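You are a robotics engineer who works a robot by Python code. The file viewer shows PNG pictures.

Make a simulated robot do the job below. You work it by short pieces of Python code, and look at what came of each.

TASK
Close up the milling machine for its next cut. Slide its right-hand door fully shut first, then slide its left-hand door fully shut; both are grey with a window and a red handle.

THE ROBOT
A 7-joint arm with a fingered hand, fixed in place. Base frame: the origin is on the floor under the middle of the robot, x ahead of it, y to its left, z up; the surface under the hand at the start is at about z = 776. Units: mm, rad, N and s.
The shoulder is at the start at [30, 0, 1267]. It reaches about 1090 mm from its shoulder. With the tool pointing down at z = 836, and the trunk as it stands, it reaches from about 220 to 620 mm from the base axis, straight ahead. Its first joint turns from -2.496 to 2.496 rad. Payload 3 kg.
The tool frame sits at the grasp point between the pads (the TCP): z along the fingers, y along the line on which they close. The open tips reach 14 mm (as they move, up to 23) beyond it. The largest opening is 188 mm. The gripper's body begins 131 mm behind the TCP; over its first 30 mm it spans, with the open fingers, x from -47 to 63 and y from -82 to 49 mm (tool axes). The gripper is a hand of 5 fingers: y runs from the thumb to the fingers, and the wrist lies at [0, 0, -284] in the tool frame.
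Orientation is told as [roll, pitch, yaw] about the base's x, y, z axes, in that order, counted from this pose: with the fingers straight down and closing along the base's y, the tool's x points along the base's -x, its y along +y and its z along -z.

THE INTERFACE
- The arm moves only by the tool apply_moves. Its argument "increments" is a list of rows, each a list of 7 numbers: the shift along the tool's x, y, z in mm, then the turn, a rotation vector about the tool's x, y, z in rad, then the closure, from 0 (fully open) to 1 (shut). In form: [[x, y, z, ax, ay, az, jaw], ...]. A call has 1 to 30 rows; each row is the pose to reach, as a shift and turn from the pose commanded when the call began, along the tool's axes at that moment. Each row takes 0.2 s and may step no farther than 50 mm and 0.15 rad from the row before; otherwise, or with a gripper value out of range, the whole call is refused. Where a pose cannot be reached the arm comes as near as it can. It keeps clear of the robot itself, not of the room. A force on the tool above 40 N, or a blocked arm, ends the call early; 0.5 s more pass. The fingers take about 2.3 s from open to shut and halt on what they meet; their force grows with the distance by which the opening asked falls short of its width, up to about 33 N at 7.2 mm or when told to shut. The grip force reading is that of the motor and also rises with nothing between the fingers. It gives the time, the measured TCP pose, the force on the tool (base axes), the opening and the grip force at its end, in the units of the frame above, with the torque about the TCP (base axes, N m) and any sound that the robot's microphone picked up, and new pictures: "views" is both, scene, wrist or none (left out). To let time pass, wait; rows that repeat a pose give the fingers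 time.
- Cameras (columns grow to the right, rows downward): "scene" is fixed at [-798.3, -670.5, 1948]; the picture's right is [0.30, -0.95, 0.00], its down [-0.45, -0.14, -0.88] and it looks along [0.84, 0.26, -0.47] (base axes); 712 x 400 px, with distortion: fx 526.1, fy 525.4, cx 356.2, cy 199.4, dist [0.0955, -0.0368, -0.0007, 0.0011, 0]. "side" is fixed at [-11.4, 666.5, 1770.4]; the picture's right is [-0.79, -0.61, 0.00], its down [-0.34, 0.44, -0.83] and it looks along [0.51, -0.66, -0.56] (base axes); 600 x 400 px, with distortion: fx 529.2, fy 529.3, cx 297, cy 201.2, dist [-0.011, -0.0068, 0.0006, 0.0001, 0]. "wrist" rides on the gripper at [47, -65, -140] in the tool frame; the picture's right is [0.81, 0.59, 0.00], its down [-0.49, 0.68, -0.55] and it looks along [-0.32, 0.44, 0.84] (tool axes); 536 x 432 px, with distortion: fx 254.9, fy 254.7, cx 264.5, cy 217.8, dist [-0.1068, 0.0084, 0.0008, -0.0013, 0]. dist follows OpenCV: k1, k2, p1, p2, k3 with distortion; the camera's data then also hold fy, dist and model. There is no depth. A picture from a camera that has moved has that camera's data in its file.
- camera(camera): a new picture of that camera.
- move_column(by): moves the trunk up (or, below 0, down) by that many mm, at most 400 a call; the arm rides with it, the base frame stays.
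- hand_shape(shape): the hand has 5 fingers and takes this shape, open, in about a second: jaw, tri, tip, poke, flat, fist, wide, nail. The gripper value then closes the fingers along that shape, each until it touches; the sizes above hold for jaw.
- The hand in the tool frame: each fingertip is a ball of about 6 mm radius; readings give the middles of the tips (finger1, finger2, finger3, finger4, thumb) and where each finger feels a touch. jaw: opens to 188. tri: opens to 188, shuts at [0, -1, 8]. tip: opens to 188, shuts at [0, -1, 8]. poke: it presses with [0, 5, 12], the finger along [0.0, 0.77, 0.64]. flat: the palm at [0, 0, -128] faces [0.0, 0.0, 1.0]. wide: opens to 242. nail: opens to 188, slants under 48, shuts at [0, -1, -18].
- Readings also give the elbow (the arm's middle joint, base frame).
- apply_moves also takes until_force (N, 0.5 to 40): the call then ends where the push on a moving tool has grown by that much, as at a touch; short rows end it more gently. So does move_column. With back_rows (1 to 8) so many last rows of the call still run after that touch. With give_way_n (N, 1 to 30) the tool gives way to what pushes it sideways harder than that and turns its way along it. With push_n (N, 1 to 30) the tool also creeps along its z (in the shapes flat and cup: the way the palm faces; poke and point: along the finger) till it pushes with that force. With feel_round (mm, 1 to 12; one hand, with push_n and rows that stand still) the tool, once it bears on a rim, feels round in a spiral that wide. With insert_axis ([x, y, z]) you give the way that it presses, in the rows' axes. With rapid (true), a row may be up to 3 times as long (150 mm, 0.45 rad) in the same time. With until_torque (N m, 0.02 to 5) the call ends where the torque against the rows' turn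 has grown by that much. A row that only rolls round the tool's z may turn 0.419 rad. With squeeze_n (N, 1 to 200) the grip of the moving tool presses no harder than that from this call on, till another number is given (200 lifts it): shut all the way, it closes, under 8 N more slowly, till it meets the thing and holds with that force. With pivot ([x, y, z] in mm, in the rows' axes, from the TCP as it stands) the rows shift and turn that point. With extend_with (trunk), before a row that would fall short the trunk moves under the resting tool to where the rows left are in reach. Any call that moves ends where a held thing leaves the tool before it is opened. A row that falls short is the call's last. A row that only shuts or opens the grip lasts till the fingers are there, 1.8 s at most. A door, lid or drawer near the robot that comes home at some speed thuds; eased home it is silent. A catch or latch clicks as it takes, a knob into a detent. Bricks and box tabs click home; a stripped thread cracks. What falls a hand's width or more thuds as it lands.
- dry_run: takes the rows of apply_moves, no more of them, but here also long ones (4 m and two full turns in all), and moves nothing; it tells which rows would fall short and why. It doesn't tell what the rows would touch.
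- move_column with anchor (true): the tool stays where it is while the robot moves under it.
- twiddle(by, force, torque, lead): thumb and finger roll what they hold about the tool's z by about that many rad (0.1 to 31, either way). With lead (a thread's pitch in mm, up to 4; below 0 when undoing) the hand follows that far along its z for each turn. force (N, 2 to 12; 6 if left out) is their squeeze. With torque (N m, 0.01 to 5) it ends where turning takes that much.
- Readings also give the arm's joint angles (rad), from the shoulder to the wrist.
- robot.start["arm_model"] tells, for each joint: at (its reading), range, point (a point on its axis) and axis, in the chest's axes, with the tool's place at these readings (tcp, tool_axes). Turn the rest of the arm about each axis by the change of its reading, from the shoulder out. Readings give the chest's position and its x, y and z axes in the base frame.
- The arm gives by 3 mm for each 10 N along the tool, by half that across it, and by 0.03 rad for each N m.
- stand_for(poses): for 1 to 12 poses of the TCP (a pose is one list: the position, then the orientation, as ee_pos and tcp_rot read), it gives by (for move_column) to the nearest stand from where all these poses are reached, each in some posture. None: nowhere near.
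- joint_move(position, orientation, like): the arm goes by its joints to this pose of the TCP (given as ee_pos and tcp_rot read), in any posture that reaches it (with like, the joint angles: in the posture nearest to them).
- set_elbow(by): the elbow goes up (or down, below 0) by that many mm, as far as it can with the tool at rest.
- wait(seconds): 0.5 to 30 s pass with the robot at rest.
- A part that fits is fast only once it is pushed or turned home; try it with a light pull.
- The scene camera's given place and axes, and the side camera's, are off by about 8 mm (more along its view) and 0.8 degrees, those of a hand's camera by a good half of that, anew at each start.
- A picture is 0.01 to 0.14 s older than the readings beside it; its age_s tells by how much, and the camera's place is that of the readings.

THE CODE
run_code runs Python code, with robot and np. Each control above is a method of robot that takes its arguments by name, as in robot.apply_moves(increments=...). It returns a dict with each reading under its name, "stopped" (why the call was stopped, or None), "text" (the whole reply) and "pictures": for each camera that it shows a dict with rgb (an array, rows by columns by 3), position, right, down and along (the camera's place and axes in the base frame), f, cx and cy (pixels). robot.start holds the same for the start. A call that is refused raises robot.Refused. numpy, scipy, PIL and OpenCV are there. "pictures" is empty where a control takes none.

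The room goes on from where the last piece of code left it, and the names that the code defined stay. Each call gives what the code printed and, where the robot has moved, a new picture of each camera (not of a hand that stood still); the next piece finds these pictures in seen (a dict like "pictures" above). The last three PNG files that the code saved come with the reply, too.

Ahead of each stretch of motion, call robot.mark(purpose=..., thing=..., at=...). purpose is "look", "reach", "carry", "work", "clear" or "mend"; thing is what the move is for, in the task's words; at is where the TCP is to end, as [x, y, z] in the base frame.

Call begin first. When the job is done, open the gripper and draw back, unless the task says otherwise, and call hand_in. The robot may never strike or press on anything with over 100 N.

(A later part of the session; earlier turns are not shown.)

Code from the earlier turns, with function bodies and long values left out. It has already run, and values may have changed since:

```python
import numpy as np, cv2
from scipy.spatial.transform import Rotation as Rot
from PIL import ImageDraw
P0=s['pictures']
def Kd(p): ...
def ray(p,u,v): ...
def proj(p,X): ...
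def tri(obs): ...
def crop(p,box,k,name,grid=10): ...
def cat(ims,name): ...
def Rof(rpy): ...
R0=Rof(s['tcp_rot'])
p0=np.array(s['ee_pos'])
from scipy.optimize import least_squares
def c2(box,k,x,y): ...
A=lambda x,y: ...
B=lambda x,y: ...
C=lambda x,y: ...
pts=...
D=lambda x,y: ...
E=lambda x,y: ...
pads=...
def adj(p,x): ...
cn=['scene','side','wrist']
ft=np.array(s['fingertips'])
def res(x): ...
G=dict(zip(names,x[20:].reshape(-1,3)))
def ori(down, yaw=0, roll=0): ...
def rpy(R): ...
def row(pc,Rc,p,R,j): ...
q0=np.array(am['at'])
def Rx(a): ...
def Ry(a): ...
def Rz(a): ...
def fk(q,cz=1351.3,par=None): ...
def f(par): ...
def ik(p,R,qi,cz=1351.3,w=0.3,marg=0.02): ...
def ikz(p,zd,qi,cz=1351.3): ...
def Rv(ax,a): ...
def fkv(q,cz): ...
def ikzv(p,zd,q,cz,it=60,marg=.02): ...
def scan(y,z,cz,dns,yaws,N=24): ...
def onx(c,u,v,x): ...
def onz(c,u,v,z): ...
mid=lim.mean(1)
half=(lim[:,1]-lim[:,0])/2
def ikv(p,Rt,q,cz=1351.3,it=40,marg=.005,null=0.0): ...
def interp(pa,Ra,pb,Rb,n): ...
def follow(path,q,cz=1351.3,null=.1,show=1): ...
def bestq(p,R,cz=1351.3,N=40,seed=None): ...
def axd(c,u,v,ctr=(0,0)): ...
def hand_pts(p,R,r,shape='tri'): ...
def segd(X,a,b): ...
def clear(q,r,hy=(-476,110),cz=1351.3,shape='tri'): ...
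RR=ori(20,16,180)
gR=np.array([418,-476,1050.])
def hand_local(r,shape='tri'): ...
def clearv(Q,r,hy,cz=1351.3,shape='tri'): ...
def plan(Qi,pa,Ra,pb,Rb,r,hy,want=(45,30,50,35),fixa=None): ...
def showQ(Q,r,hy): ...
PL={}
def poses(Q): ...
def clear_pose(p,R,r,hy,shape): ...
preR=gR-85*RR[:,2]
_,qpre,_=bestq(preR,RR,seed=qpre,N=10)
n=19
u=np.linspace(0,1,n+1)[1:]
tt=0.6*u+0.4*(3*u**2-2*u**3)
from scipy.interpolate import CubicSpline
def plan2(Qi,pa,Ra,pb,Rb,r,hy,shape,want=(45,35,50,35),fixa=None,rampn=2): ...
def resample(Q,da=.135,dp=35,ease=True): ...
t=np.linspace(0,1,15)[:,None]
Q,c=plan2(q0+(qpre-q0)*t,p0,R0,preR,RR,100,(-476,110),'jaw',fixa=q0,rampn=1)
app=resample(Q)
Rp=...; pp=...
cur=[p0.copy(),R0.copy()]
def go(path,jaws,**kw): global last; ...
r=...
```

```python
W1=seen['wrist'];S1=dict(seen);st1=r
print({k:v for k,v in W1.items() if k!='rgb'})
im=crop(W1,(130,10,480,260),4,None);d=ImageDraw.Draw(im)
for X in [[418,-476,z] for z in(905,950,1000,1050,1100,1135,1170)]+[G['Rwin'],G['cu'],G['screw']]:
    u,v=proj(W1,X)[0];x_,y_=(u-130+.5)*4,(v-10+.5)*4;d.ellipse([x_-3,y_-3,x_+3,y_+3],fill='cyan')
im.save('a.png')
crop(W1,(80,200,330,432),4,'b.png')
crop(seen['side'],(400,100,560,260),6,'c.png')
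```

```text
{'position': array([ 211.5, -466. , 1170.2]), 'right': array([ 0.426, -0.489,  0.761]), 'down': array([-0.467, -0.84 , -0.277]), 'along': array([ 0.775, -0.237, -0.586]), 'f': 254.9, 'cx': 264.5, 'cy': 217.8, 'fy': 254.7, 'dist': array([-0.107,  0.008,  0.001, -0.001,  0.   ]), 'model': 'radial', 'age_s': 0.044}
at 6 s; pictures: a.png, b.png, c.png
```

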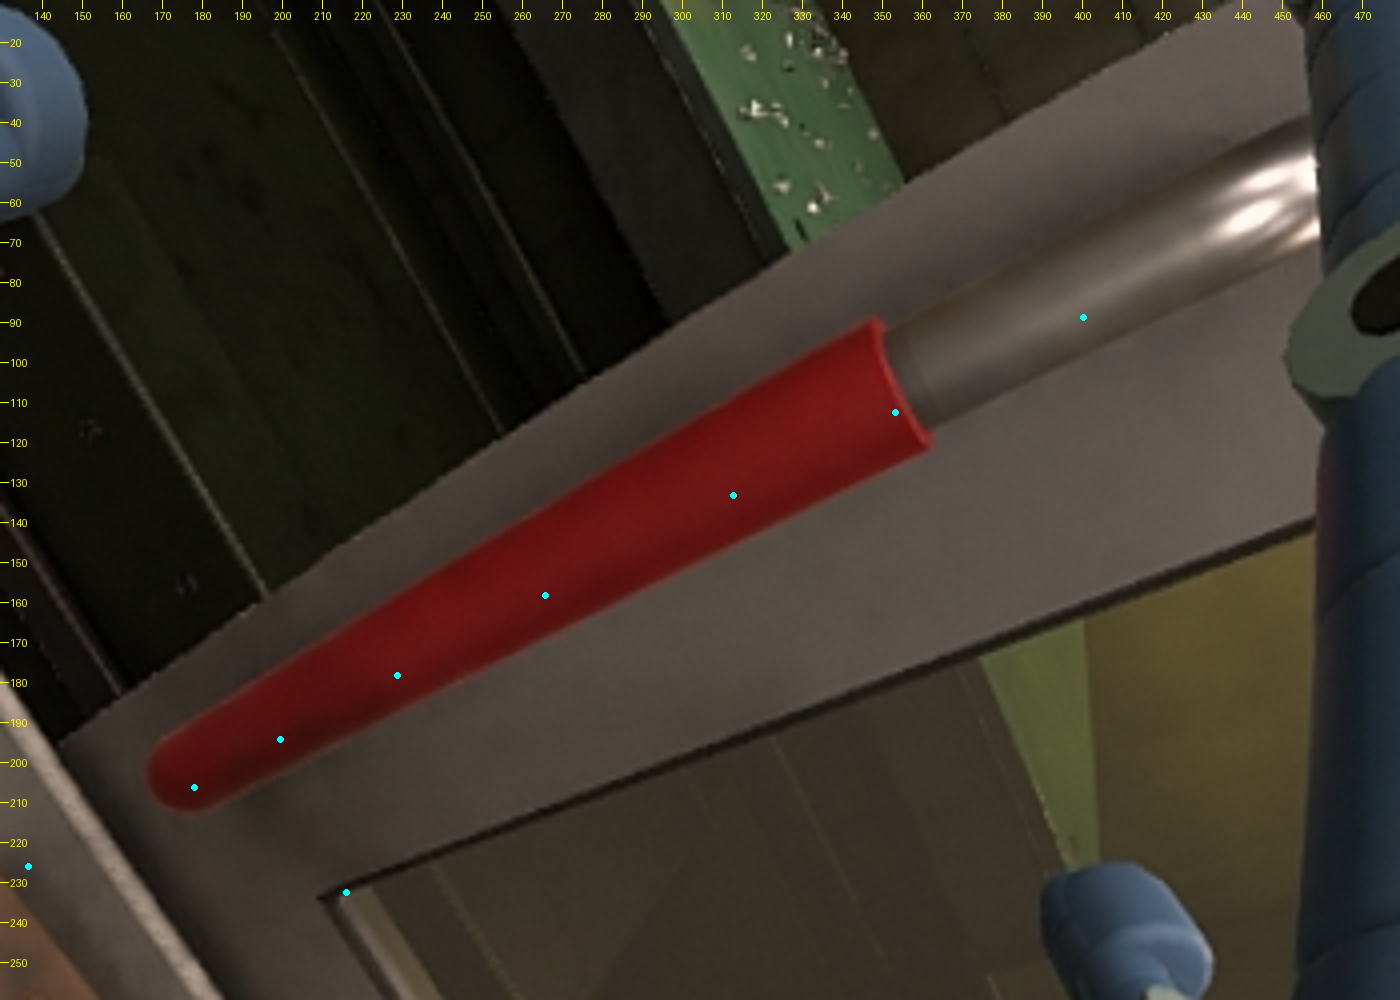

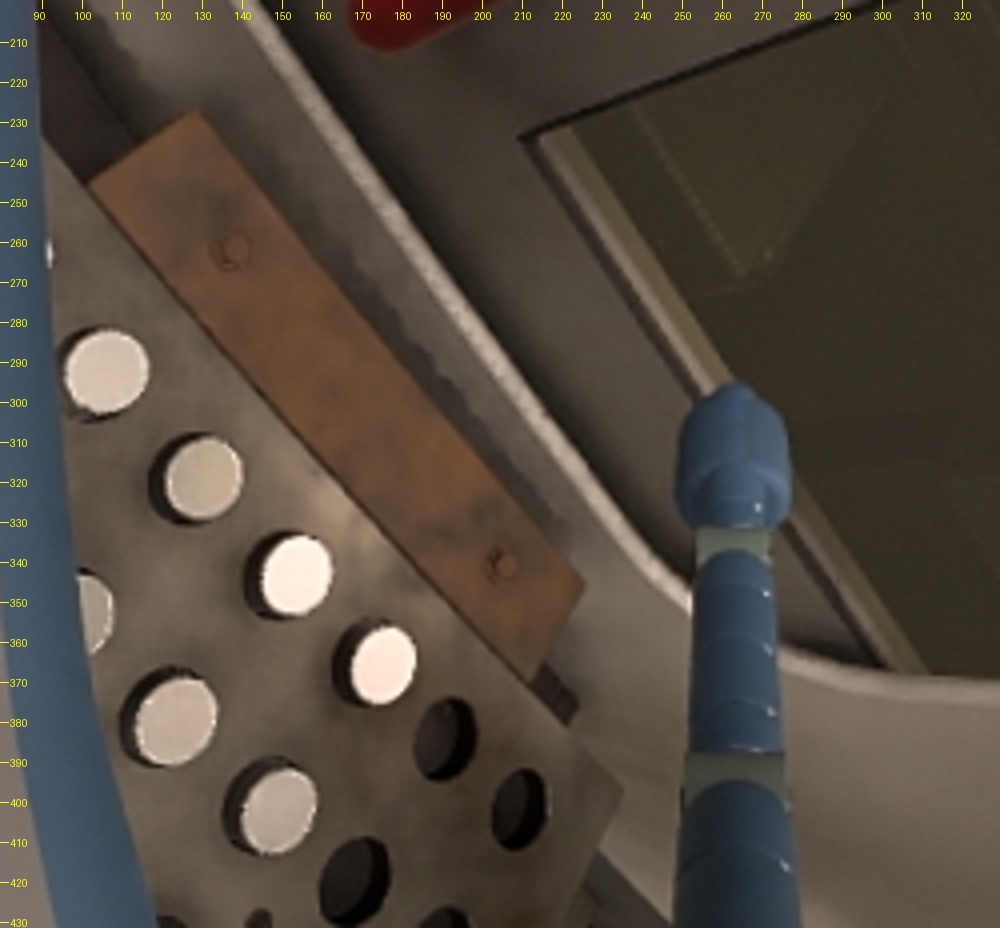

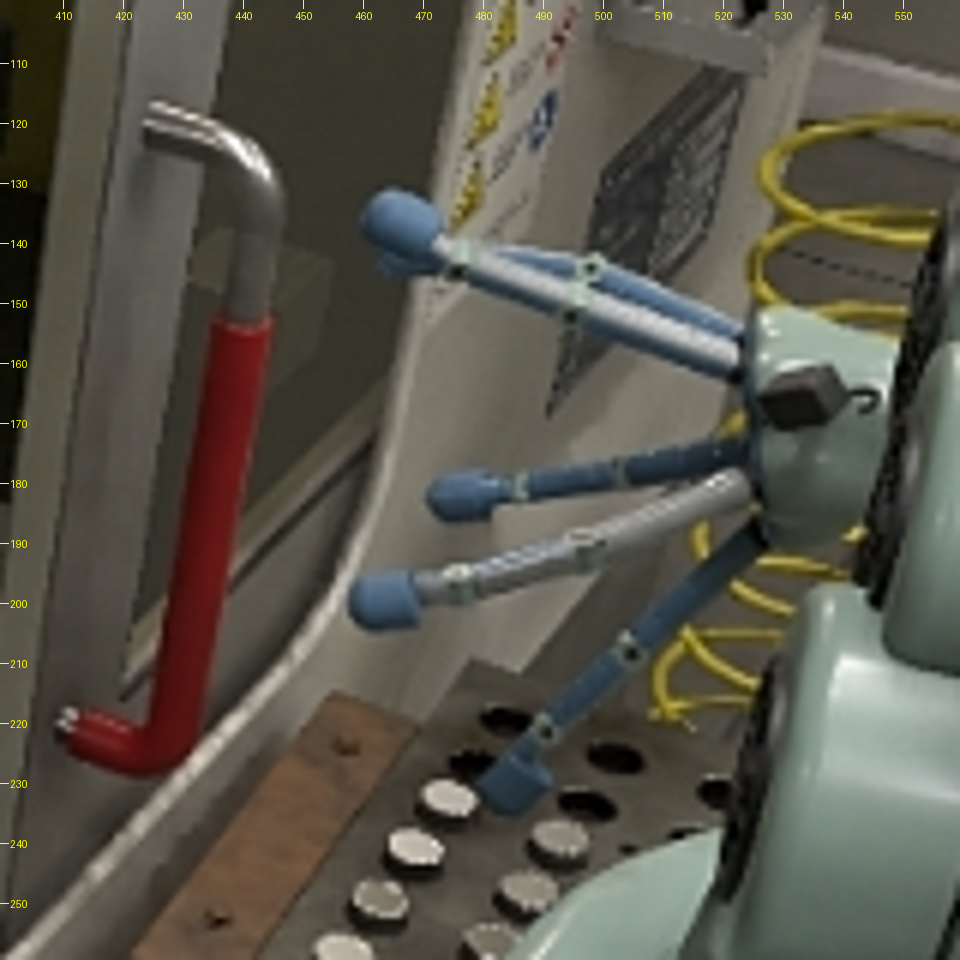

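```python
Aa=lambda x,y:c2((130,10),4,x,y); Bb=lambda x,y:c2((80,200),4,x,y); Cc=lambda x,y:c2((400,100),6,x,y)
pts['Rredtop']['w1']=Aa(905,380)
pts['Rwin']['w1']=Bb(518,137)
pts['cu']['w1']=Bb(197,110);pts['screw']['w1']=Bb(233,249);pts['h11']['w1']=Bb(445,739);pts['h12']['w1']=Bb(519,809);pts['corner2']['w1']=Bb(624,792);pts['p8']['w1']=Bb(204,478)
pts['screw2']=dict(scene=A(986,191),side=B(465,148),w1=Bb(502,565))
pts['p10']=dict(scene=A(942,256),side=B(569,199),w1=Bb(383,665))
names=list(pts)
VIEW={'scene':(P0['scene'],None),'side':(P0['side'],None),'wrist':(P0['wrist'],(p0,R0)),'w1':(W1,(np.array(st1['ee_pos']),Rof(st1['tcp_rot'])))}
ft1=np.array(st1['fingertips']);p1,R1=VIEW['w1'][1]
padobs=[(p0,R0,ft[i],c,uv,.6) for i,o in pads.items() for c,uv in o.items()]
padobs+=[(p1,R1,ft1[4],'side',Cc(386,601),.8),(p1,R1,ft1[2],'side',Cc(460,495),.8)]
padobs+=[(p0,R0,ft[i],'wrist',uv,2.5) for i,uv in((2,(263,314)),(1,(411,245)),(3,(113,248)),(4,(119,37)),(0,(404,37)))]
def wadj(p,Rt,x): return adj(p,np.r_[Rt@x[:3],Rt@x[3:]])
def mk(x):
    cams={'scene':adj(P0['scene'],x[:6]),'side':adj(P0['side'],x[6:12])}
    for k,(c,(p,T_)) in enumerate([(c,v) for c,v in VIEW.items() if v[1] is not None]):
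        cams[c]=adj(wadj(p,T_[1],x[12:18]),x[20+6*k:26+6*k])
    return cams
def solveBA(extra=lambda g,cams:[]):
    nw=len(VIEW)-2;o0=20+6*nw
    def res(x):
        cams=mk(x);r=[]
        for i,k in enumerate((1,1,.55)): r+=list(x[6*i:6*i+3]/(6*k))+list(x[6*i+3:6*i+6]/(np.radians(.8)*k))
        for k in range(nw): r+=list(x[20+6*k:23+6*k]/1.)+list(x[23+6*k:26+6*k]/.003)
        dr,dz=x[18:20]; r+=[(dr-5)/3,(dz+8)/4]
        X=x[o0:].reshape(-1,3)
        for n,Xi in zip(names,X):
            for c,uv in pts[n].items(): r+=list((proj(cams[c],Xi)[0]-uv)/(.6 if n!='Rredtop' or c!='w1' else 1))
        for pp,Rp,t,c,uv,sg in padobs:
            t=t.copy(); t[:2]*=1+dr/100; t[2]+=dz
            r+=list((proj(cams[c],pp+Rp@t)[0]-uv)/sg)
        g=dict(zip(names,X))
        r+=[(g['Rredtop'][2]-g['Lredtop'][2])/1,(g['Rtopfoot'][2]-g['Ltopfoot'][2])/1.5,(g['corner'][2]-g['corner2'][2])/1,(g['h1'][2]-g['h12'][2])/1]
        r+=list((g['Ltopfoot'][:2]-g['Lbotfoot'][:2])/2)
        r+=extra(g,cams)
        return np.array(r)
    X0=np.array([G[n] if n in G else tri([(VIEW[c][0],*uv) for c,uv in pts[n].items()])[0] for n in names])
    o=least_squares(res,np.r_[np.zeros(18),5,-8,np.zeros(6*nw),X0.ravel()],loss='soft_l1',x_scale='jac',max_nfev=30);x=o.x
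    for i,c in enumerate(cn): print(c,x[6*i:6*i+3],np.degrees(x[6*i+3:6*i+6]))
    print(x[18:20],np.sqrt(np.mean(res(x)**2)),np.abs(res(x)).max())
    return x,dict(zip(names,x[o0:].reshape(-1,3)))
xb,G=solveBA();CAM=mk(xb)
for n in names: print(n,G[n].round(1))
print([onx('w1',*Aa(*xy),G['Rredtop'][0]) for xy in((905,380),(548,570),(195,770))])
```

```text
scene [-0.219  3.86  -0.495] [ 0.541 -0.306  1.31 ]
side [ 6.446 -0.33   2.711] [ 0.059 -0.124 -0.404]
wrist [-3.133  4.56  12.31 ] [-0.551  0.296 -0.158]
[ 5.272 -8.564] 0.5135958878220552 3.7301936384949252
Rredtop [ 416.8 -474.3 1134. ]
Rtopfoot [ 471.3 -476.3 1207.5]
Lredtop [ 417.1  110.  1133.6]
Ltopfoot [ 471.   109.6 1207.6]
Lbotfoot [470.4 110.7 903. ]
seam [ 452.4 -116.9  795.8]
corner [ 355.8 -189.5  788.2]
corner2 [ 383.2 -815.   788. ]
h1 [ 321.9 -234.3  788.1]
h2 [ 265.7 -237.   787.7]
h11 [ 343.7 -720.1  787.7]
h12 [ 346.  -768.6  788.2]
p2 [ 324.7 -283.3  797.1]
p4 [ 328.5 -380.4  798.3]
p6 [ 333.5 -477.2  798.5]
p8 [ 337.4 -573.5  798.5]
q4 [ 272.7 -382.6  797.6]
screw [ 396.7 -520.4  792. ]
cu [ 417.7 -470.5  790.9]
Rwin [ 473.3 -540.7  871.5]
screw2 [ 404.5 -691.1  792.3]
p10 [ 341.6 -671.9  798.3]
[array([ 416.8, -474.2, 1134.5]), array([ 416.8, -474.3, 1054.8]), array([ 416.8, -475.2,  921.5])]
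at 6 s; pictures: none, as the robot has not moved
```

```python
barR=np.array([417,-474.4,1050.]);gR=barR-2*RR[:,2]
fr=np.array([.06,.17,.30,.44,.58,.72,.85,.95,1.])
path=[(preR+(gR-preR)*t,RR) for t in fr]+[(gR,RR)]
jaws=[.09,.18,.27,.36,.45,.53,.6,.64,.68,1]
r=go(path,jaws)
```

```text
clock: 10.9
ee_pos: [425.0, -467.4, 1050.1]
tcp_rot: [0.013, 1.228, -2.841]
ft_force: [21.3, 5.7, -0.1]
wrist_torque: [-0.13, -0.04, 0.1]
finger_gap: 22.3
grasp_force: 32.7
shape: tri
fingertips: [[120.2, -39.3, -4.2], [5.5, 9.3, 3.4], [-9.8, 13.8, 5.2], [-119.3, -39.1, -3.4], [-0.6, -4.7, 4.8]]
touch: [-, [8.8, 11.2, -2.5], [-11.9, 13.0, 1.1], -, [-0.3, -6.4, -3.2]]
joint angles: [1.236, 0.572, 0.152, 0.154, 1.185, 0.513, -0.801]
elbow: [92.5, -421.3, 1312.9]
joints allow a turn about the tool's z of: [3.665, -2.269]
trunk travel left (down, up): [-361.0, 129.0]
chest position: [1.3, 0.6, 1338.0]
chest axes: [[1.0, 0.0001, -0.0016], [-0.0001, 1.0, -0.0005], [0.0016, 0.0005, 1.0]]
at 11 s; pictures: scene, wrist, side
```

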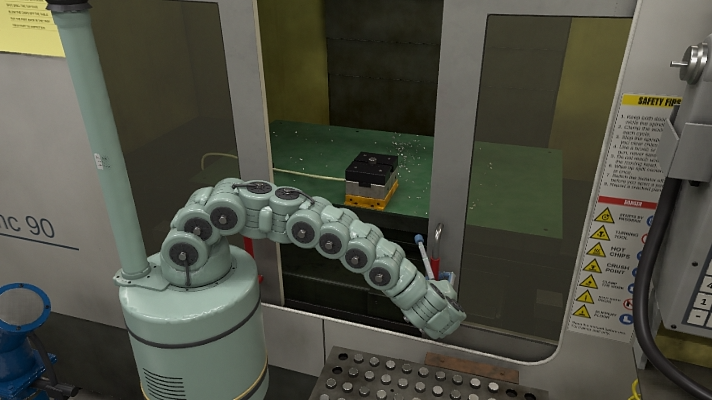

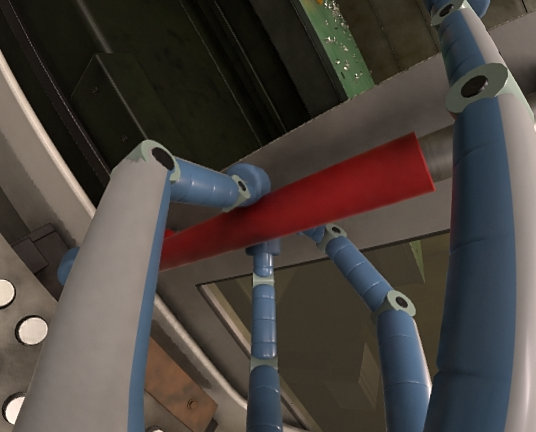

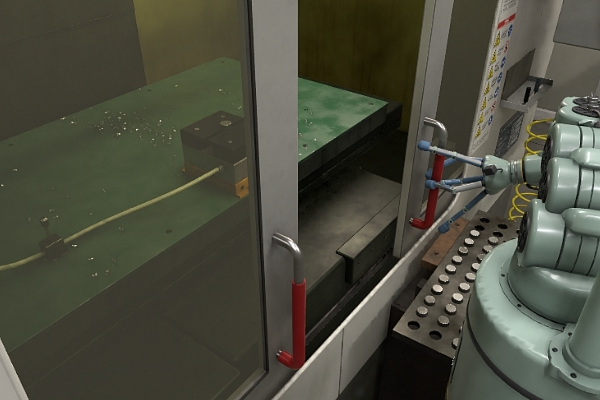

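```python
robot.mark(purpose='work',thing='right-hand door',at=[426,-145,1050])
steps=np.array([4,9,14,18]+[20]*9+[16,11,7]);ys=cur[0][1]+np.cumsum(steps)
xs=np.interp(np.arange(len(ys)),[-1,2],[cur[0][0],426.5])
path=[(np.array([x_,y_,1050.]),RR) for x_,y_ in zip(xs,ys)]
print(ys[-1])
r=go(path,1)
```

```text
-215.91802877854832
clock: 14.7
ee_pos: [434.8, -217.9, 1050.3]
tcp_rot: [0.052, 1.225, -2.801]
ft_force: [19.6, -10.5, 2.4]
wrist_torque: [-0.37, -0.15, 0.63]
finger_gap: 19.0
grasp_force: 32.7
shape: tri
fingertips: [[102.3, -32.9, 5.1], [5.1, 7.0, 1.9], [-10.5, 16.3, 5.1], [-102.1, -32.9, 4.8], [-0.8, 14.9, -6.2]]
touch: [-, [23.6, 28.6, -29.3], [-21.0, 26.4, -10.7], -, [2.6, 10.3, -9.8]]
joint angles: [1.08, 0.452, 0.349, 0.496, 1.19, 0.333, -1.773]
elbow: [82.0, -350.9, 1347.4]
joints allow a turn about the tool's z of: [4.712, -1.396]
trunk travel left (down, up): [-361.0, 129.0]
chest position: [1.0, -1.1, 1342.0]
chest axes: [[1.0, 0.0, -0.0014], [0.0, 1.0, 0.0007], [0.0014, -0.0007, 1.0]]
at 15 s; pictures: scene, wrist, side
```

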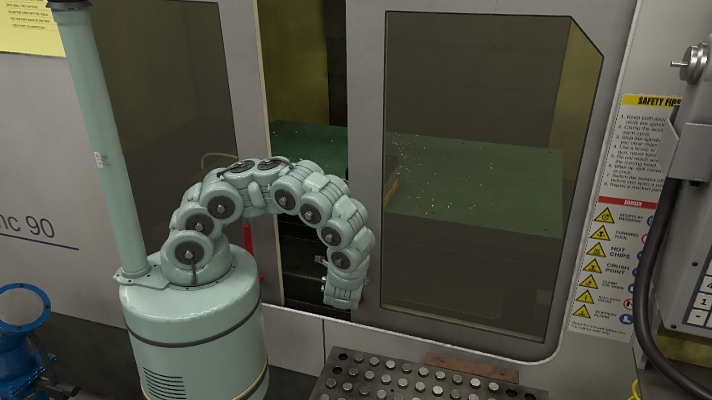

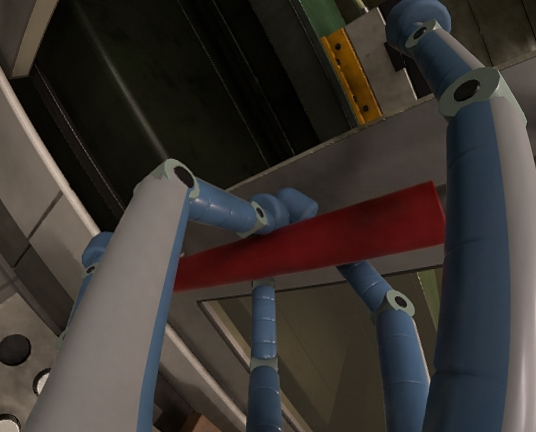

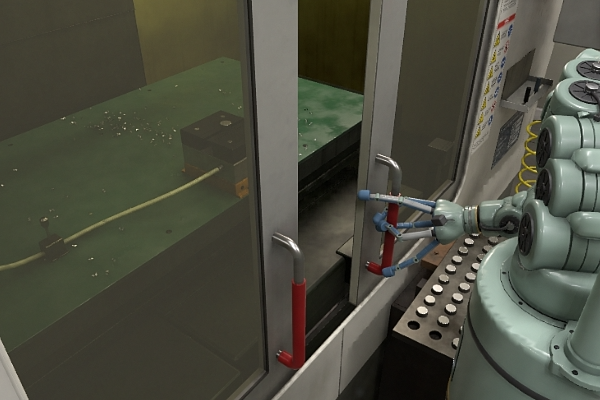

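```python
def edge_scan(img,v,u0,u1):
    g=img[v-2:v+3,u0:u1].astype(float).mean((0,2));dg=np.abs(np.diff(g));i=dg.argmax();w=dg[max(i-1,0):i+2];return u0+max(i-1,0)+.5+(w*np.arange(len(w))).sum()/w.sum()
for v in(20,60,100):
    u=edge_scan(seen['scene']['rgb'],v,335,362);u_=edge_scan(P0['scene']['rgb'],v,425,452);print(onx('scene',u,v,471),onx('scene',u_,v,471))
crop(seen['scene'],(230,0,660,400),3,'a.png',grid=20)
crop(seen['side'],(280,120,480,330),5,'b.png')
```

```text
[ 471.  -206.7 1737. ] [ 471.  -442.4 1746.2]
[ 471.  -207.3 1641.8] [ 471.  -442.4 1656.4]
[ 471.  -206.5 1538.6] [ 471.  -441.8 1559.3]
at 15 s; pictures: a.png, b.png
```

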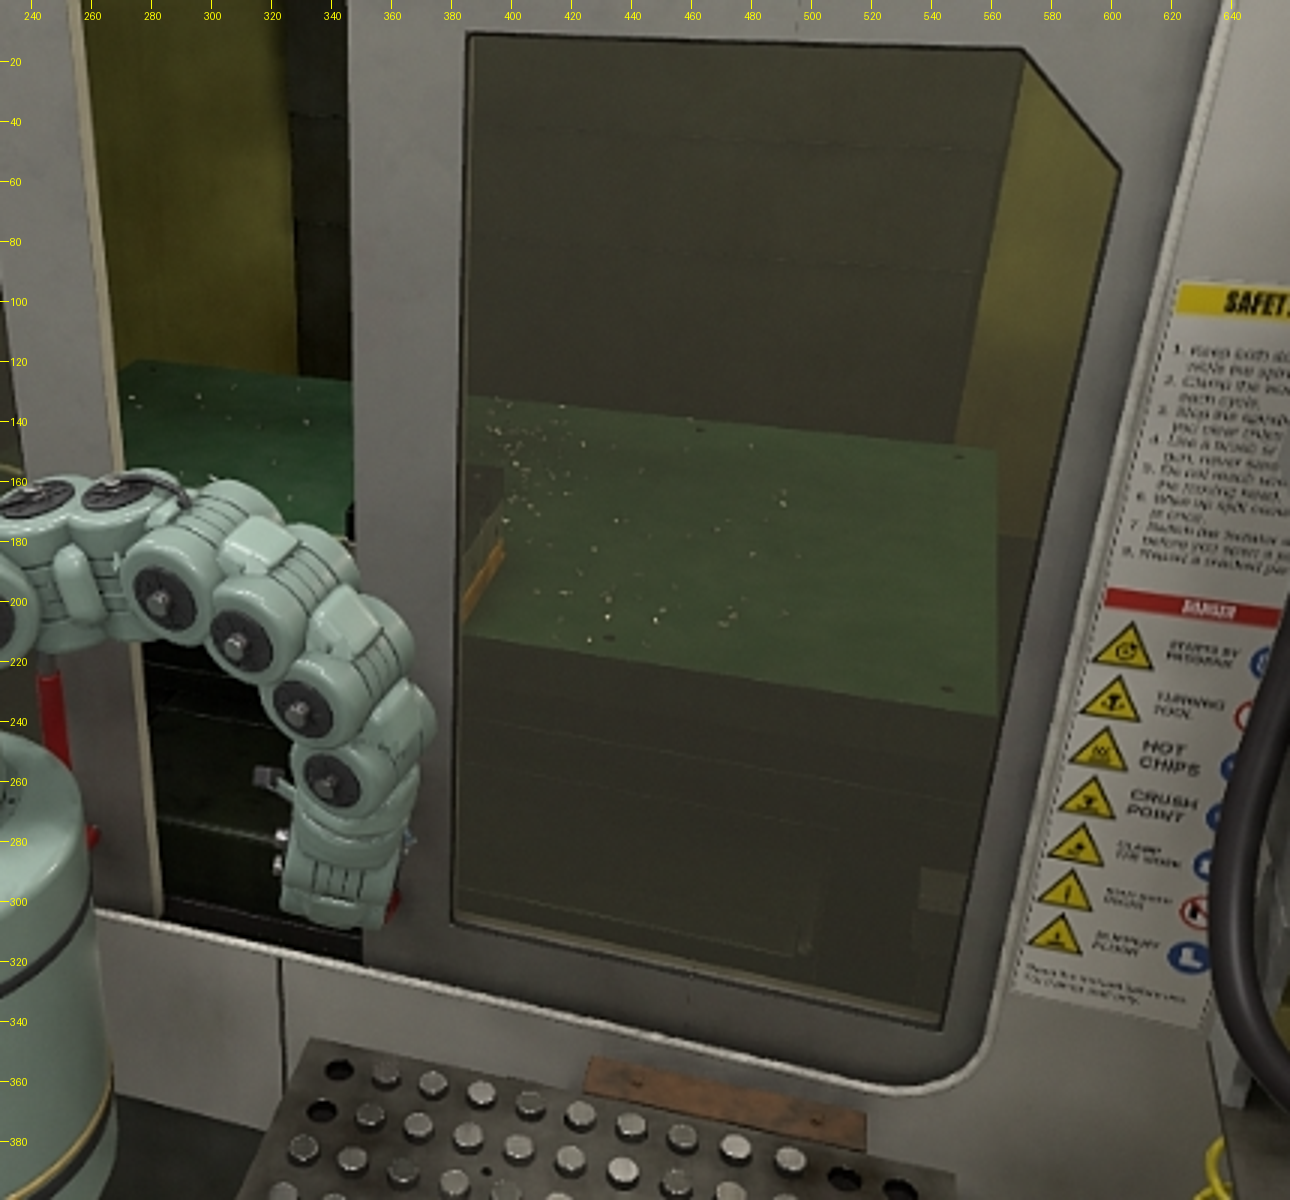

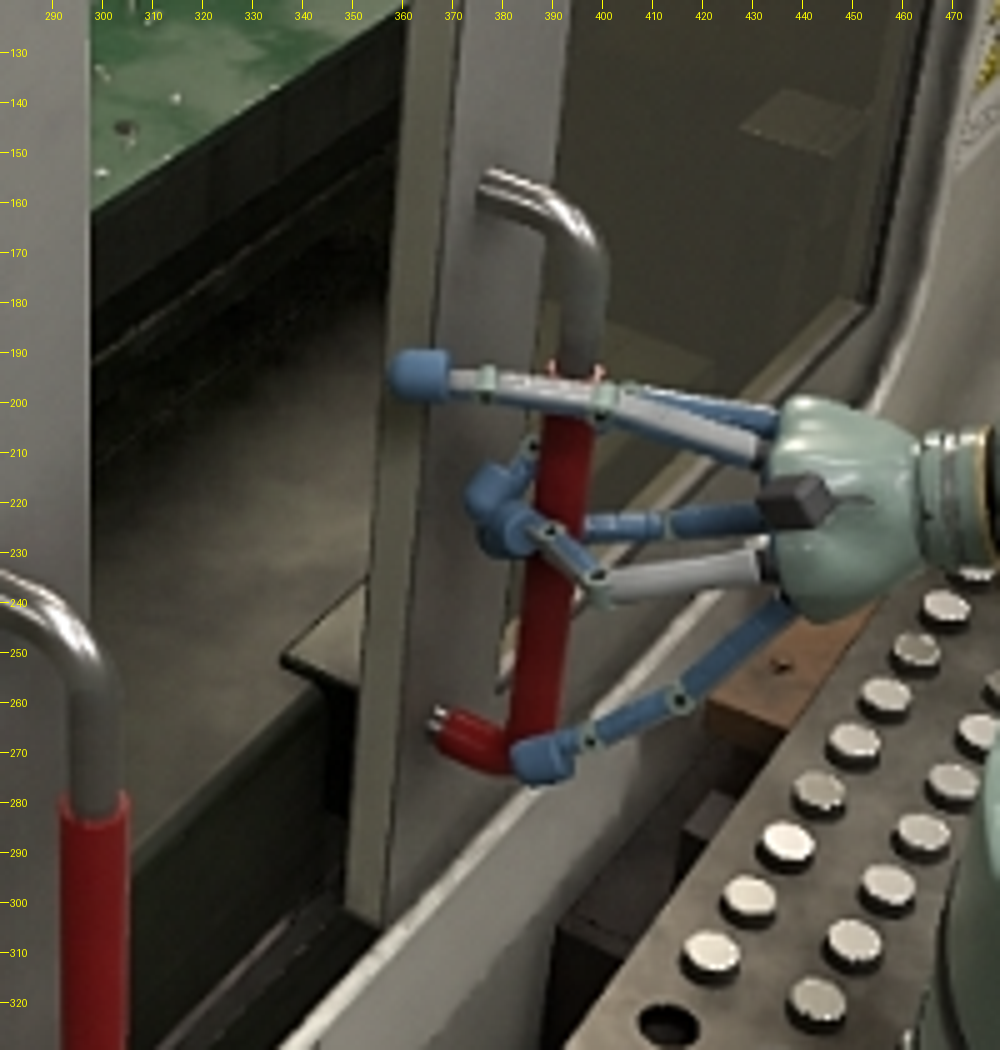

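```python
ys=cur[0][1]+np.arange(1,24)*5.
path=[(np.array([426.5,y_,1050.]),RR) for y_ in ys]
d=robot.dry_run(increments=[row(cur[0],cur[1],p,R,1) for p,R in path]);print(d['text'])
if 'every row' in d['text']:
    r=go(path,1,until_force=12)
```

```text
every row is in reach
fingertips at the last pose, as now bent (base frame): [[456.0, -57.0, 1144.0], [432.0, -106.0, 1054.0], [432.0, -115.0, 1038.0], [389.0, -77.0, 952.0], [426.0, -116.0, 1052.0]]
clock: 18.4
ee_pos: [440.3, -151.3, 1051.0]
tcp_rot: [0.074, 1.233, -2.768]
ft_force: [15.2, -7.8, 0.0]
wrist_torque: [-0.17, -0.09, 0.53]
finger_gap: 12.3
grasp_force: 32.7
shape: tri
fingertips: [[102.3, -32.9, 5.1], [3.9, 4.6, 1.1], [-6.3, 9.1, 3.1], [-102.1, -32.9, 4.8], [-0.9, 17.5, -7.1]]
touch: [-, [23.0, 28.0, -34.9], [-18.5, 23.5, -15.7], -, [1.5, 9.7, -12.8]]
joint angles: [1.04, 0.459, 0.443, 0.553, 1.203, 0.283, -2.044]
elbow: [68.6, -323.9, 1322.7]
joints allow a turn about the tool's z of: [5.061, -1.047]
trunk travel left (down, up): [-362.0, 128.0]
chest position: [1.8, -0.1, 1338.0]
chest axes: [[1.0, 0.0, -0.0012], [0.0, 1.0, 0.0005], [0.0012, -0.0005, 1.0]]
heard: click
stopped in row 16: the force on the tool changed by as much as was asked; the commanded pose now lies on the row's line, as far along as the tool got
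at 18 s; pictures: scene, wrist, side
```

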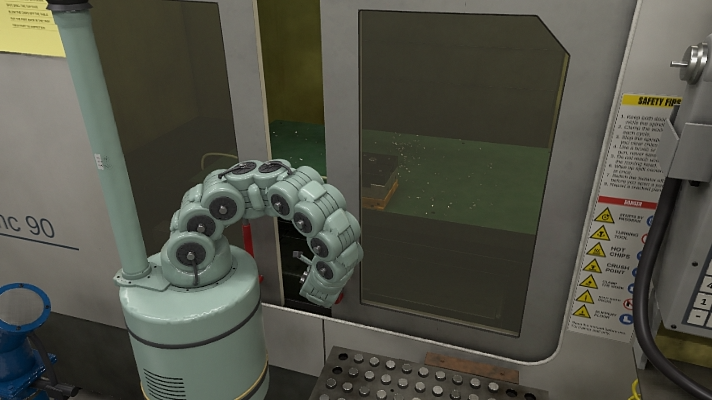

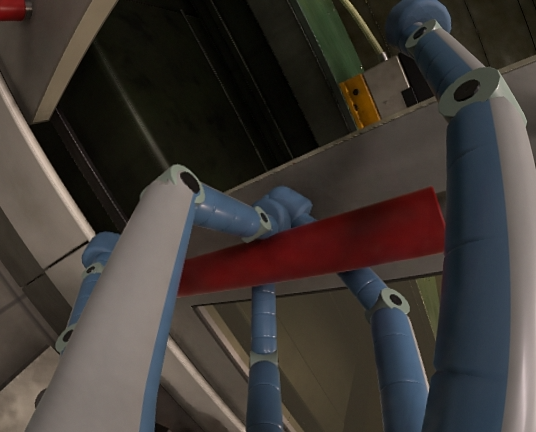

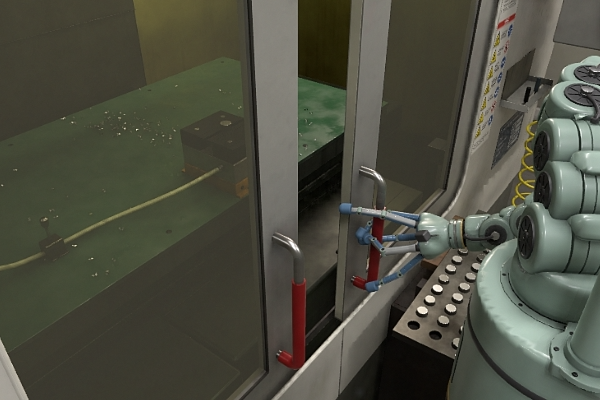

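```python
st2=r;S2=dict(seen)
for v in(20,60,100):
    u=edge_scan(seen['scene']['rgb'],v,312,340);print(u,onx('scene',u,v,471))
print('window corners',[onx('scene',u,v,471) for u,v in((359,9),(545,14),(571,55),(520,337),(360,302))])
crop(seen['scene'],(230,0,660,400),3,'a.png',grid=20)
crop(seen['side'],(280,150,480,370),5,'b.png')
crop(seen['wrist'],(0,0,330,330),3,'c.png',grid=20)
```

```text
320.2725832012678 [ 471.  -140.5 1734.1]
321.7093541202673 [ 471.  -140.1 1637.3]
323.28624689312346 [ 471.  -140.1 1532.6]
window corners [array([ 471. , -241.5, 1763.2]), array([ 471. , -661. , 1764.7]), array([ 471. , -727.5, 1682.4]), array([ 471. , -726.9,  878.6]), array([ 471. , -240.5,  880.5])]
at 18 s; pictures: a.png, b.png, c.png
```

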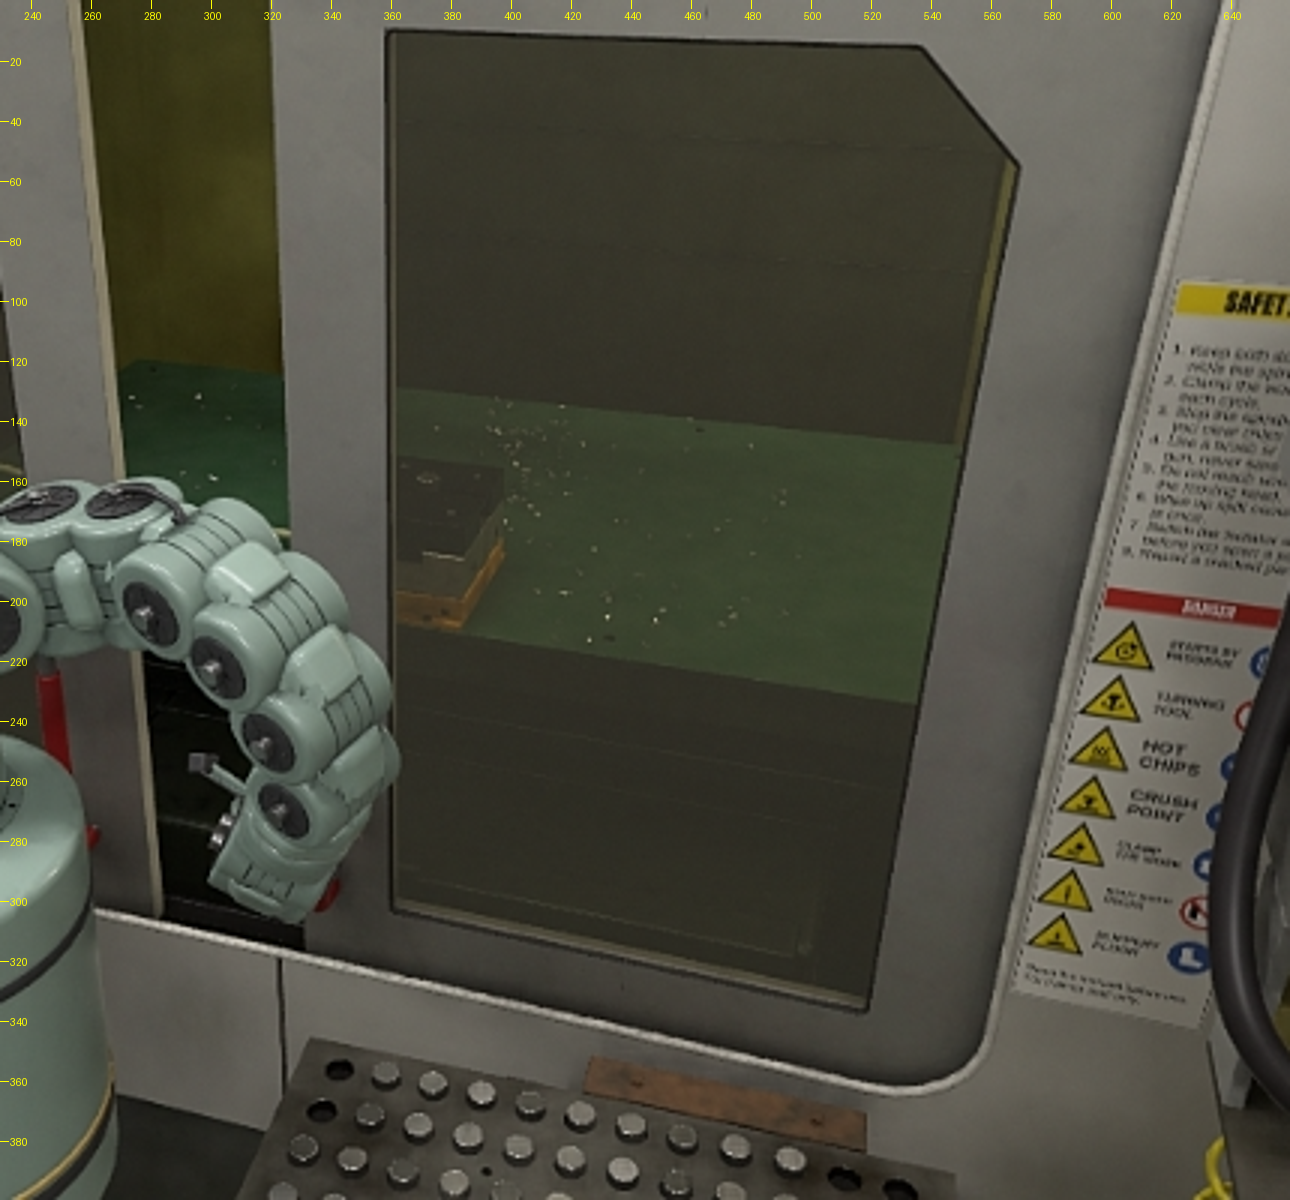

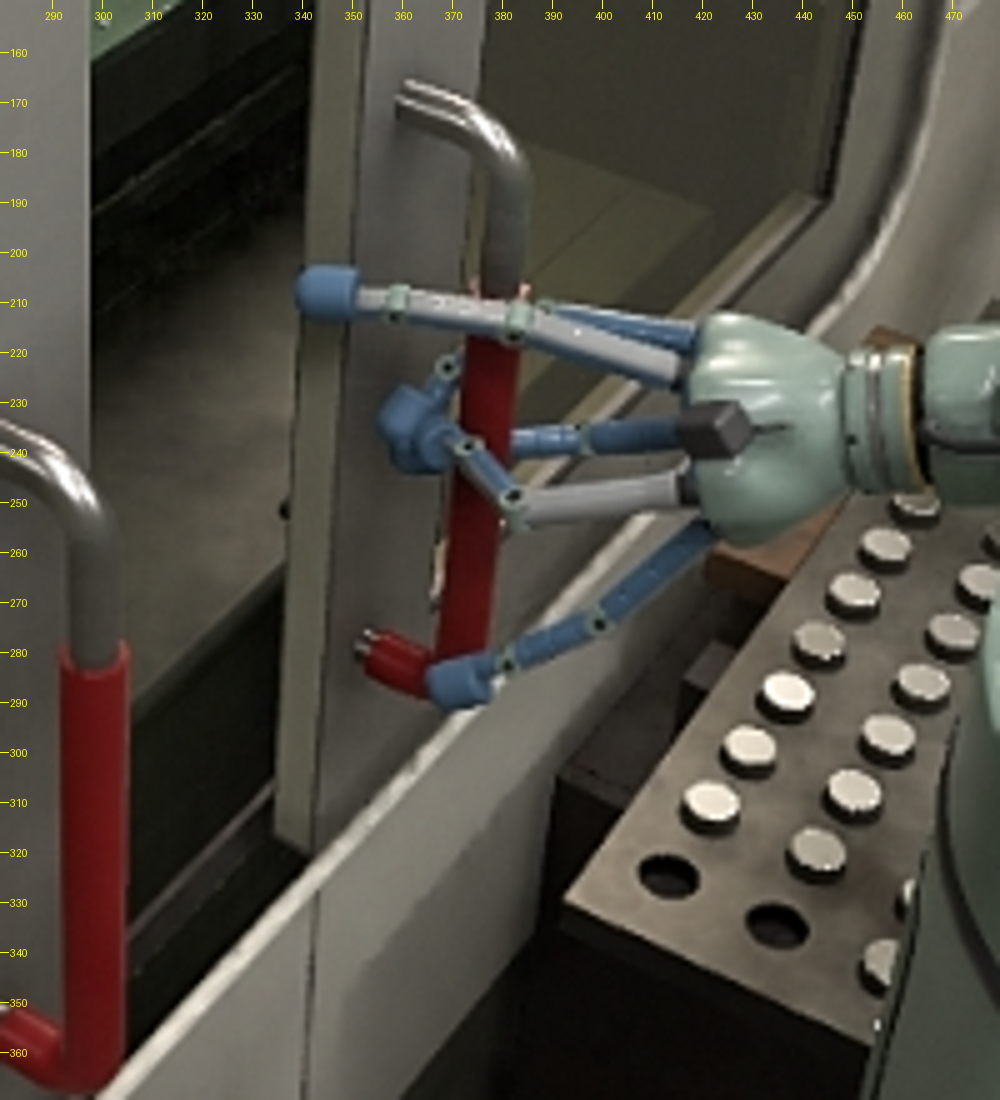

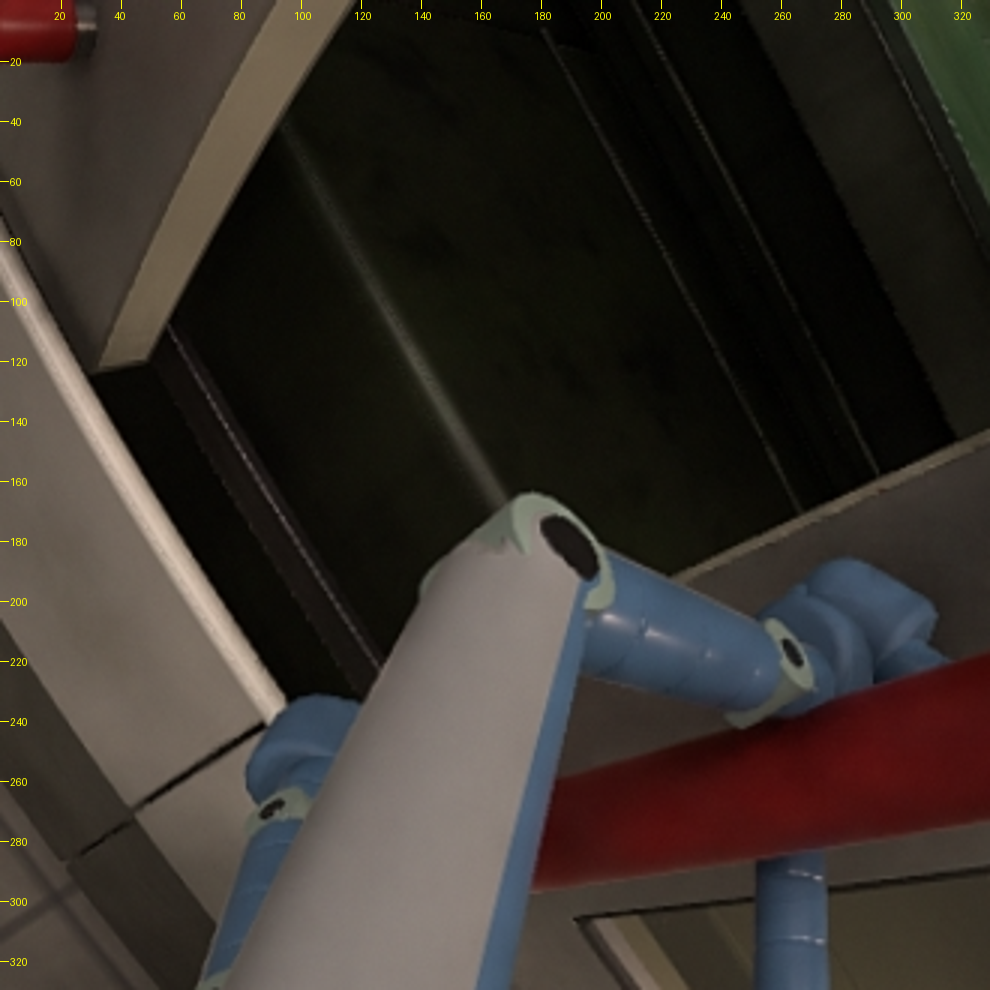

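```python
def cmd_pose(st):
    d=robot.dry_run(increments=[[0,0,0,0,0,0,1]]);T=np.array(d['fingertips at the last pose, as now bent (base frame)']);L=np.array(st['fingertips'])
    Rm,_=Rot.align_vectors(T-T.mean(0),L-L.mean(0));Rm=Rm.as_matrix();return T.mean(0)-Rm@L.mean(0),Rm,T,L
pc,Rc,T,L=cmd_pose(st2);print(pc,np.degrees(Rot.from_matrix(Rc@RR.T).as_rotvec()),(T-L@RR.T))
print(np.degrees(Rot.from_matrix(Rof(st2['tcp_rot'])@RR.T).as_rotvec()))
for z in(1010,1035):
  for dn in(15,20):
    o=[]
    for yw in(-40,-45,-50):
        R=ori(dn,yw,0)
        for y in(-85,-120):
            b=bestq([414,y,z],R,cz=1338,N=16,seed=np.array([-.7,.47,-.3,.54,-1.2,.3,1.97]))
            o.append(f'{yw},{y}:({b[0]:.2f},{b[2]:.0f})')
    print('L',z,dn,*o)
```

```text
[ 433.892 -147.933 1051.968] [-0.752 -0.984  0.528] [[ 431.828 -146.591 1051.614]
 [ 433.456 -147.231 1051.711]
 [ 433.763 -148.462 1051.98 ]
 [ 435.3   -149.243 1050.584]
 [ 434.886 -148.254 1053.417]]
[-1.145 -1.069  1.413]
L 1010 15 -40,-85:(0.03,223) -40,-120:(-0.17,207) -45,-85:(0.19,246) -45,-120:(0.11,231) -50,-85:(0.20,269) -50,-120:(0.18,254)
L 1010 20 -40,-85:(0.04,227) -40,-120:(-0.15,211) -45,-85:(0.17,248) -45,-120:(0.12,236) -50,-85:(0.22,270) -50,-120:(0.18,256)
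L 1035 15 -40,-85:(0.02,223) -40,-120:(-0.17,209) -45,-85:(0.18,246) -45,-120:(0.11,232) -50,-85:(0.23,269) -50,-120:(0.19,254)
L 1035 20 -40,-85:(-0.02,226) -40,-120:(-0.19,212) -45,-85:(0.12,247) -45,-120:(0.06,233) -50,-85:(0.17,270) -50,-120:(0.13,255)
at 18 s; pictures: scene, wrist, side
```

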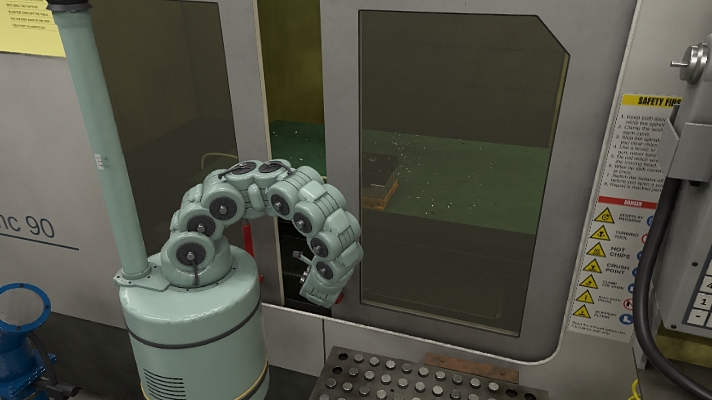

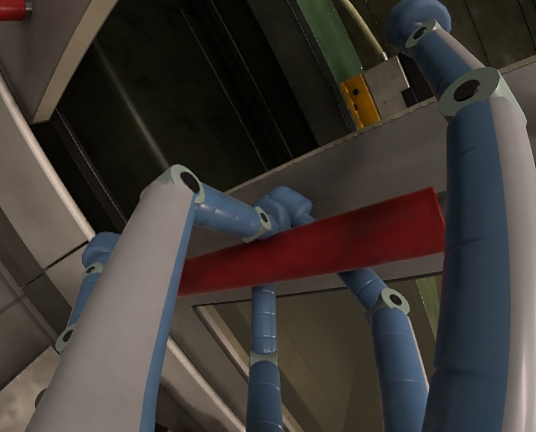

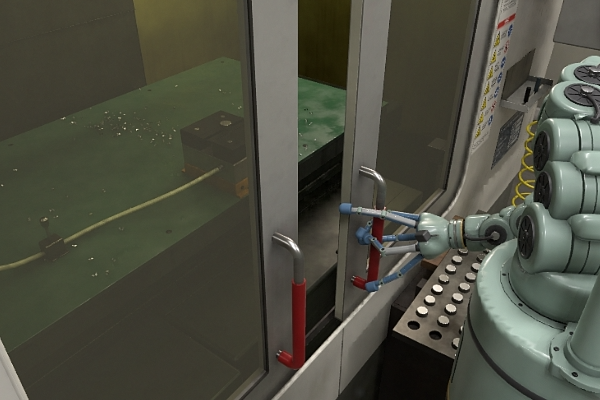

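```python
cur[:]=[pc,Rc]
def hand_pts(p,R,r,shape='tri'):
    out=[]
    for k,a in enumerate((-18,54,126,198,270)):
        d=np.array([np.cos(np.radians(a)),np.sin(np.radians(a)),0])
        for rr,zz in ([(r+5,8)] if (shape=='jaw' or k in(1,2,4)) else [(146,-19),(112,0)]):
            b=35*d+[0,0,-131];t=rr*d+[0,0,zz];kn=b+(t-b)*.58+d*(18 if k in(1,2,4) else 8)
            for u in(0,.5,1): out.append((*(b+(kn-b)*u),10))
            for u in(.5,1): out.append((*(kn+(t-kn)*u),12))
    out+=[(0,0,-155,52),(47,-65,-140,25),(0,0,-200,40)]
    o=np.array(out,float);return p+o[:,:3]@R.T,o[:,3]
RL=ori(16,-46,0);barL=np.array([417,110,1030.]);preL=barL-72*RL[:,2]
openR=np.array([417,-164,1054.]);relR=openR-42*RR[:,2]
Q,c=plan2(PL['B'].copy(),relR,RR,preL,RL,42,(-171,110),'tri',want=(50,32,50,35),rampn=2);print(c)
showQ(Q,42,(-171,110));QT=Q
sw=resample(Q,da=.14,dp=36);sw[-1]=(preL,RL);print(len(sw))
gL=barL-6*RL[:,2]
path=[(openR,RR),(relR,RR)]+sw[1::2]+[(preL,RL),(gL,RL),(gL+[0,-100,0],RL),(gL+[0,-200,0],RL),(gL+[0,-235,0],RL)]
print(robot.dry_run(increments=[row(pc,Rc,p,Rr,.6) for p,Rr in path])['text'])
```

```text
4898.272685454371
[ 379. -175. 1068.] [ 0.9   0.26 -0.34] [ 1.56  0.43 -0.26  0.57  1.87  0.49 -1.99] [ 51.  14. 117.  74.]
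[ 356. -182. 1062.] [ 0.8   0.34 -0.49] [ 1.51  0.38 -0.28  0.57  1.8   0.45 -1.85] [ 66.  22. 124. 102.]
[ 336. -185. 1059.] [ 0.68  0.38 -0.63] [ 1.44  0.33 -0.29  0.56  1.73  0.41 -1.71] [ 79.  31. 136. 116.]
[ 323. -181. 1056.] [ 0.53  0.4  -0.75] [ 1.33  0.29 -0.31  0.56  1.66  0.37 -1.57] [ 84.  33. 153. 118.]
[ 315. -172. 1056.] [ 0.36  0.39 -0.85] [ 1.19  0.26 -0.33  0.56  1.6   0.34 -1.42] [ 88.  33. 174. 121.]
[ 311. -157. 1056.] [ 0.2   0.35 -0.92] [ 1.01  0.23 -0.35  0.56  1.52  0.31 -1.25] [ 93.  34. 191. 123.]
[ 309. -138. 1057.] [ 0.05  0.27 -0.96] [ 0.82  0.22 -0.37  0.56  1.44  0.28 -1.07] [ 93.  31. 209. 124.]
[ 309. -117. 1059.] [-0.07  0.15 -0.99] [ 0.61  0.21 -0.39  0.56  1.35  0.26 -0.86] [ 80.  38. 216. 120.]
[ 308.  -92. 1061.] [-0.15  0.02 -0.99] [ 0.39  0.2  -0.41  0.56  1.24  0.24 -0.63] [ 60.  50. 219. 113.]
[ 307.  -66. 1063.] [-0.2  -0.13 -0.97] [ 0.17  0.21 -0.43  0.56  1.12  0.23 -0.38] [ 50.  69. 218. 106.]
[ 305.  -40. 1065.] [-0.2  -0.27 -0.94] [-0.04  0.22 -0.44  0.56  0.97  0.22 -0.11] [ 52.  62. 208.  99.]
[ 303.  -12. 1066.] [-0.17 -0.41 -0.9 ] [-0.24  0.23 -0.45  0.55  0.8   0.23  0.17] [ 64.  33. 196.  94.]
[ 301.   14. 1066.] [-0.1  -0.54 -0.84] [-0.41  0.26 -0.46  0.53  0.6   0.24  0.44] [ 86.  38. 182.  91.]
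[ 300.   41. 1064.] [ 0.   -0.64 -0.77] [-0.55  0.29 -0.46  0.5   0.4   0.26  0.7 ] [109.  49. 164.  92.]
[ 302.   66. 1062.] [ 0.12 -0.72 -0.69] [-0.67  0.32 -0.45  0.48  0.19  0.29  0.93] [111.  51. 148.  96.]
[ 308.   90. 1060.] [ 0.26 -0.76 -0.6 ] [-0.77  0.36 -0.44  0.44 -0.01  0.33  1.12] [106.  44. 132. 104.]
[ 320.  114. 1057.] [ 0.4  -0.77 -0.5 ] [-0.84  0.41 -0.42  0.41 -0.22  0.38  1.26] [ 94.  30. 118. 118.]
[ 342.  137. 1054.] [ 0.54 -0.75 -0.39] [-0.89  0.45 -0.39  0.38 -0.44  0.43  1.36] [ 74.  24. 105. 126.]
[ 369.  160. 1050.] [ 0.67 -0.69 -0.28] [-0.92  0.5  -0.36  0.35 -0.66  0.48  1.4 ] [ 50.  29.  95. 114.]
26
every row is in reach
fingertips at the last pose, as now bent (base frame): [[373.0, -127.0, 932.0], [416.0, -118.0, 1028.0], [423.0, -118.0, 1037.0], [412.0, -167.0, 1128.0], [421.0, -104.0, 1033.0]]
at 18 s; pictures: scene, wrist, side
```

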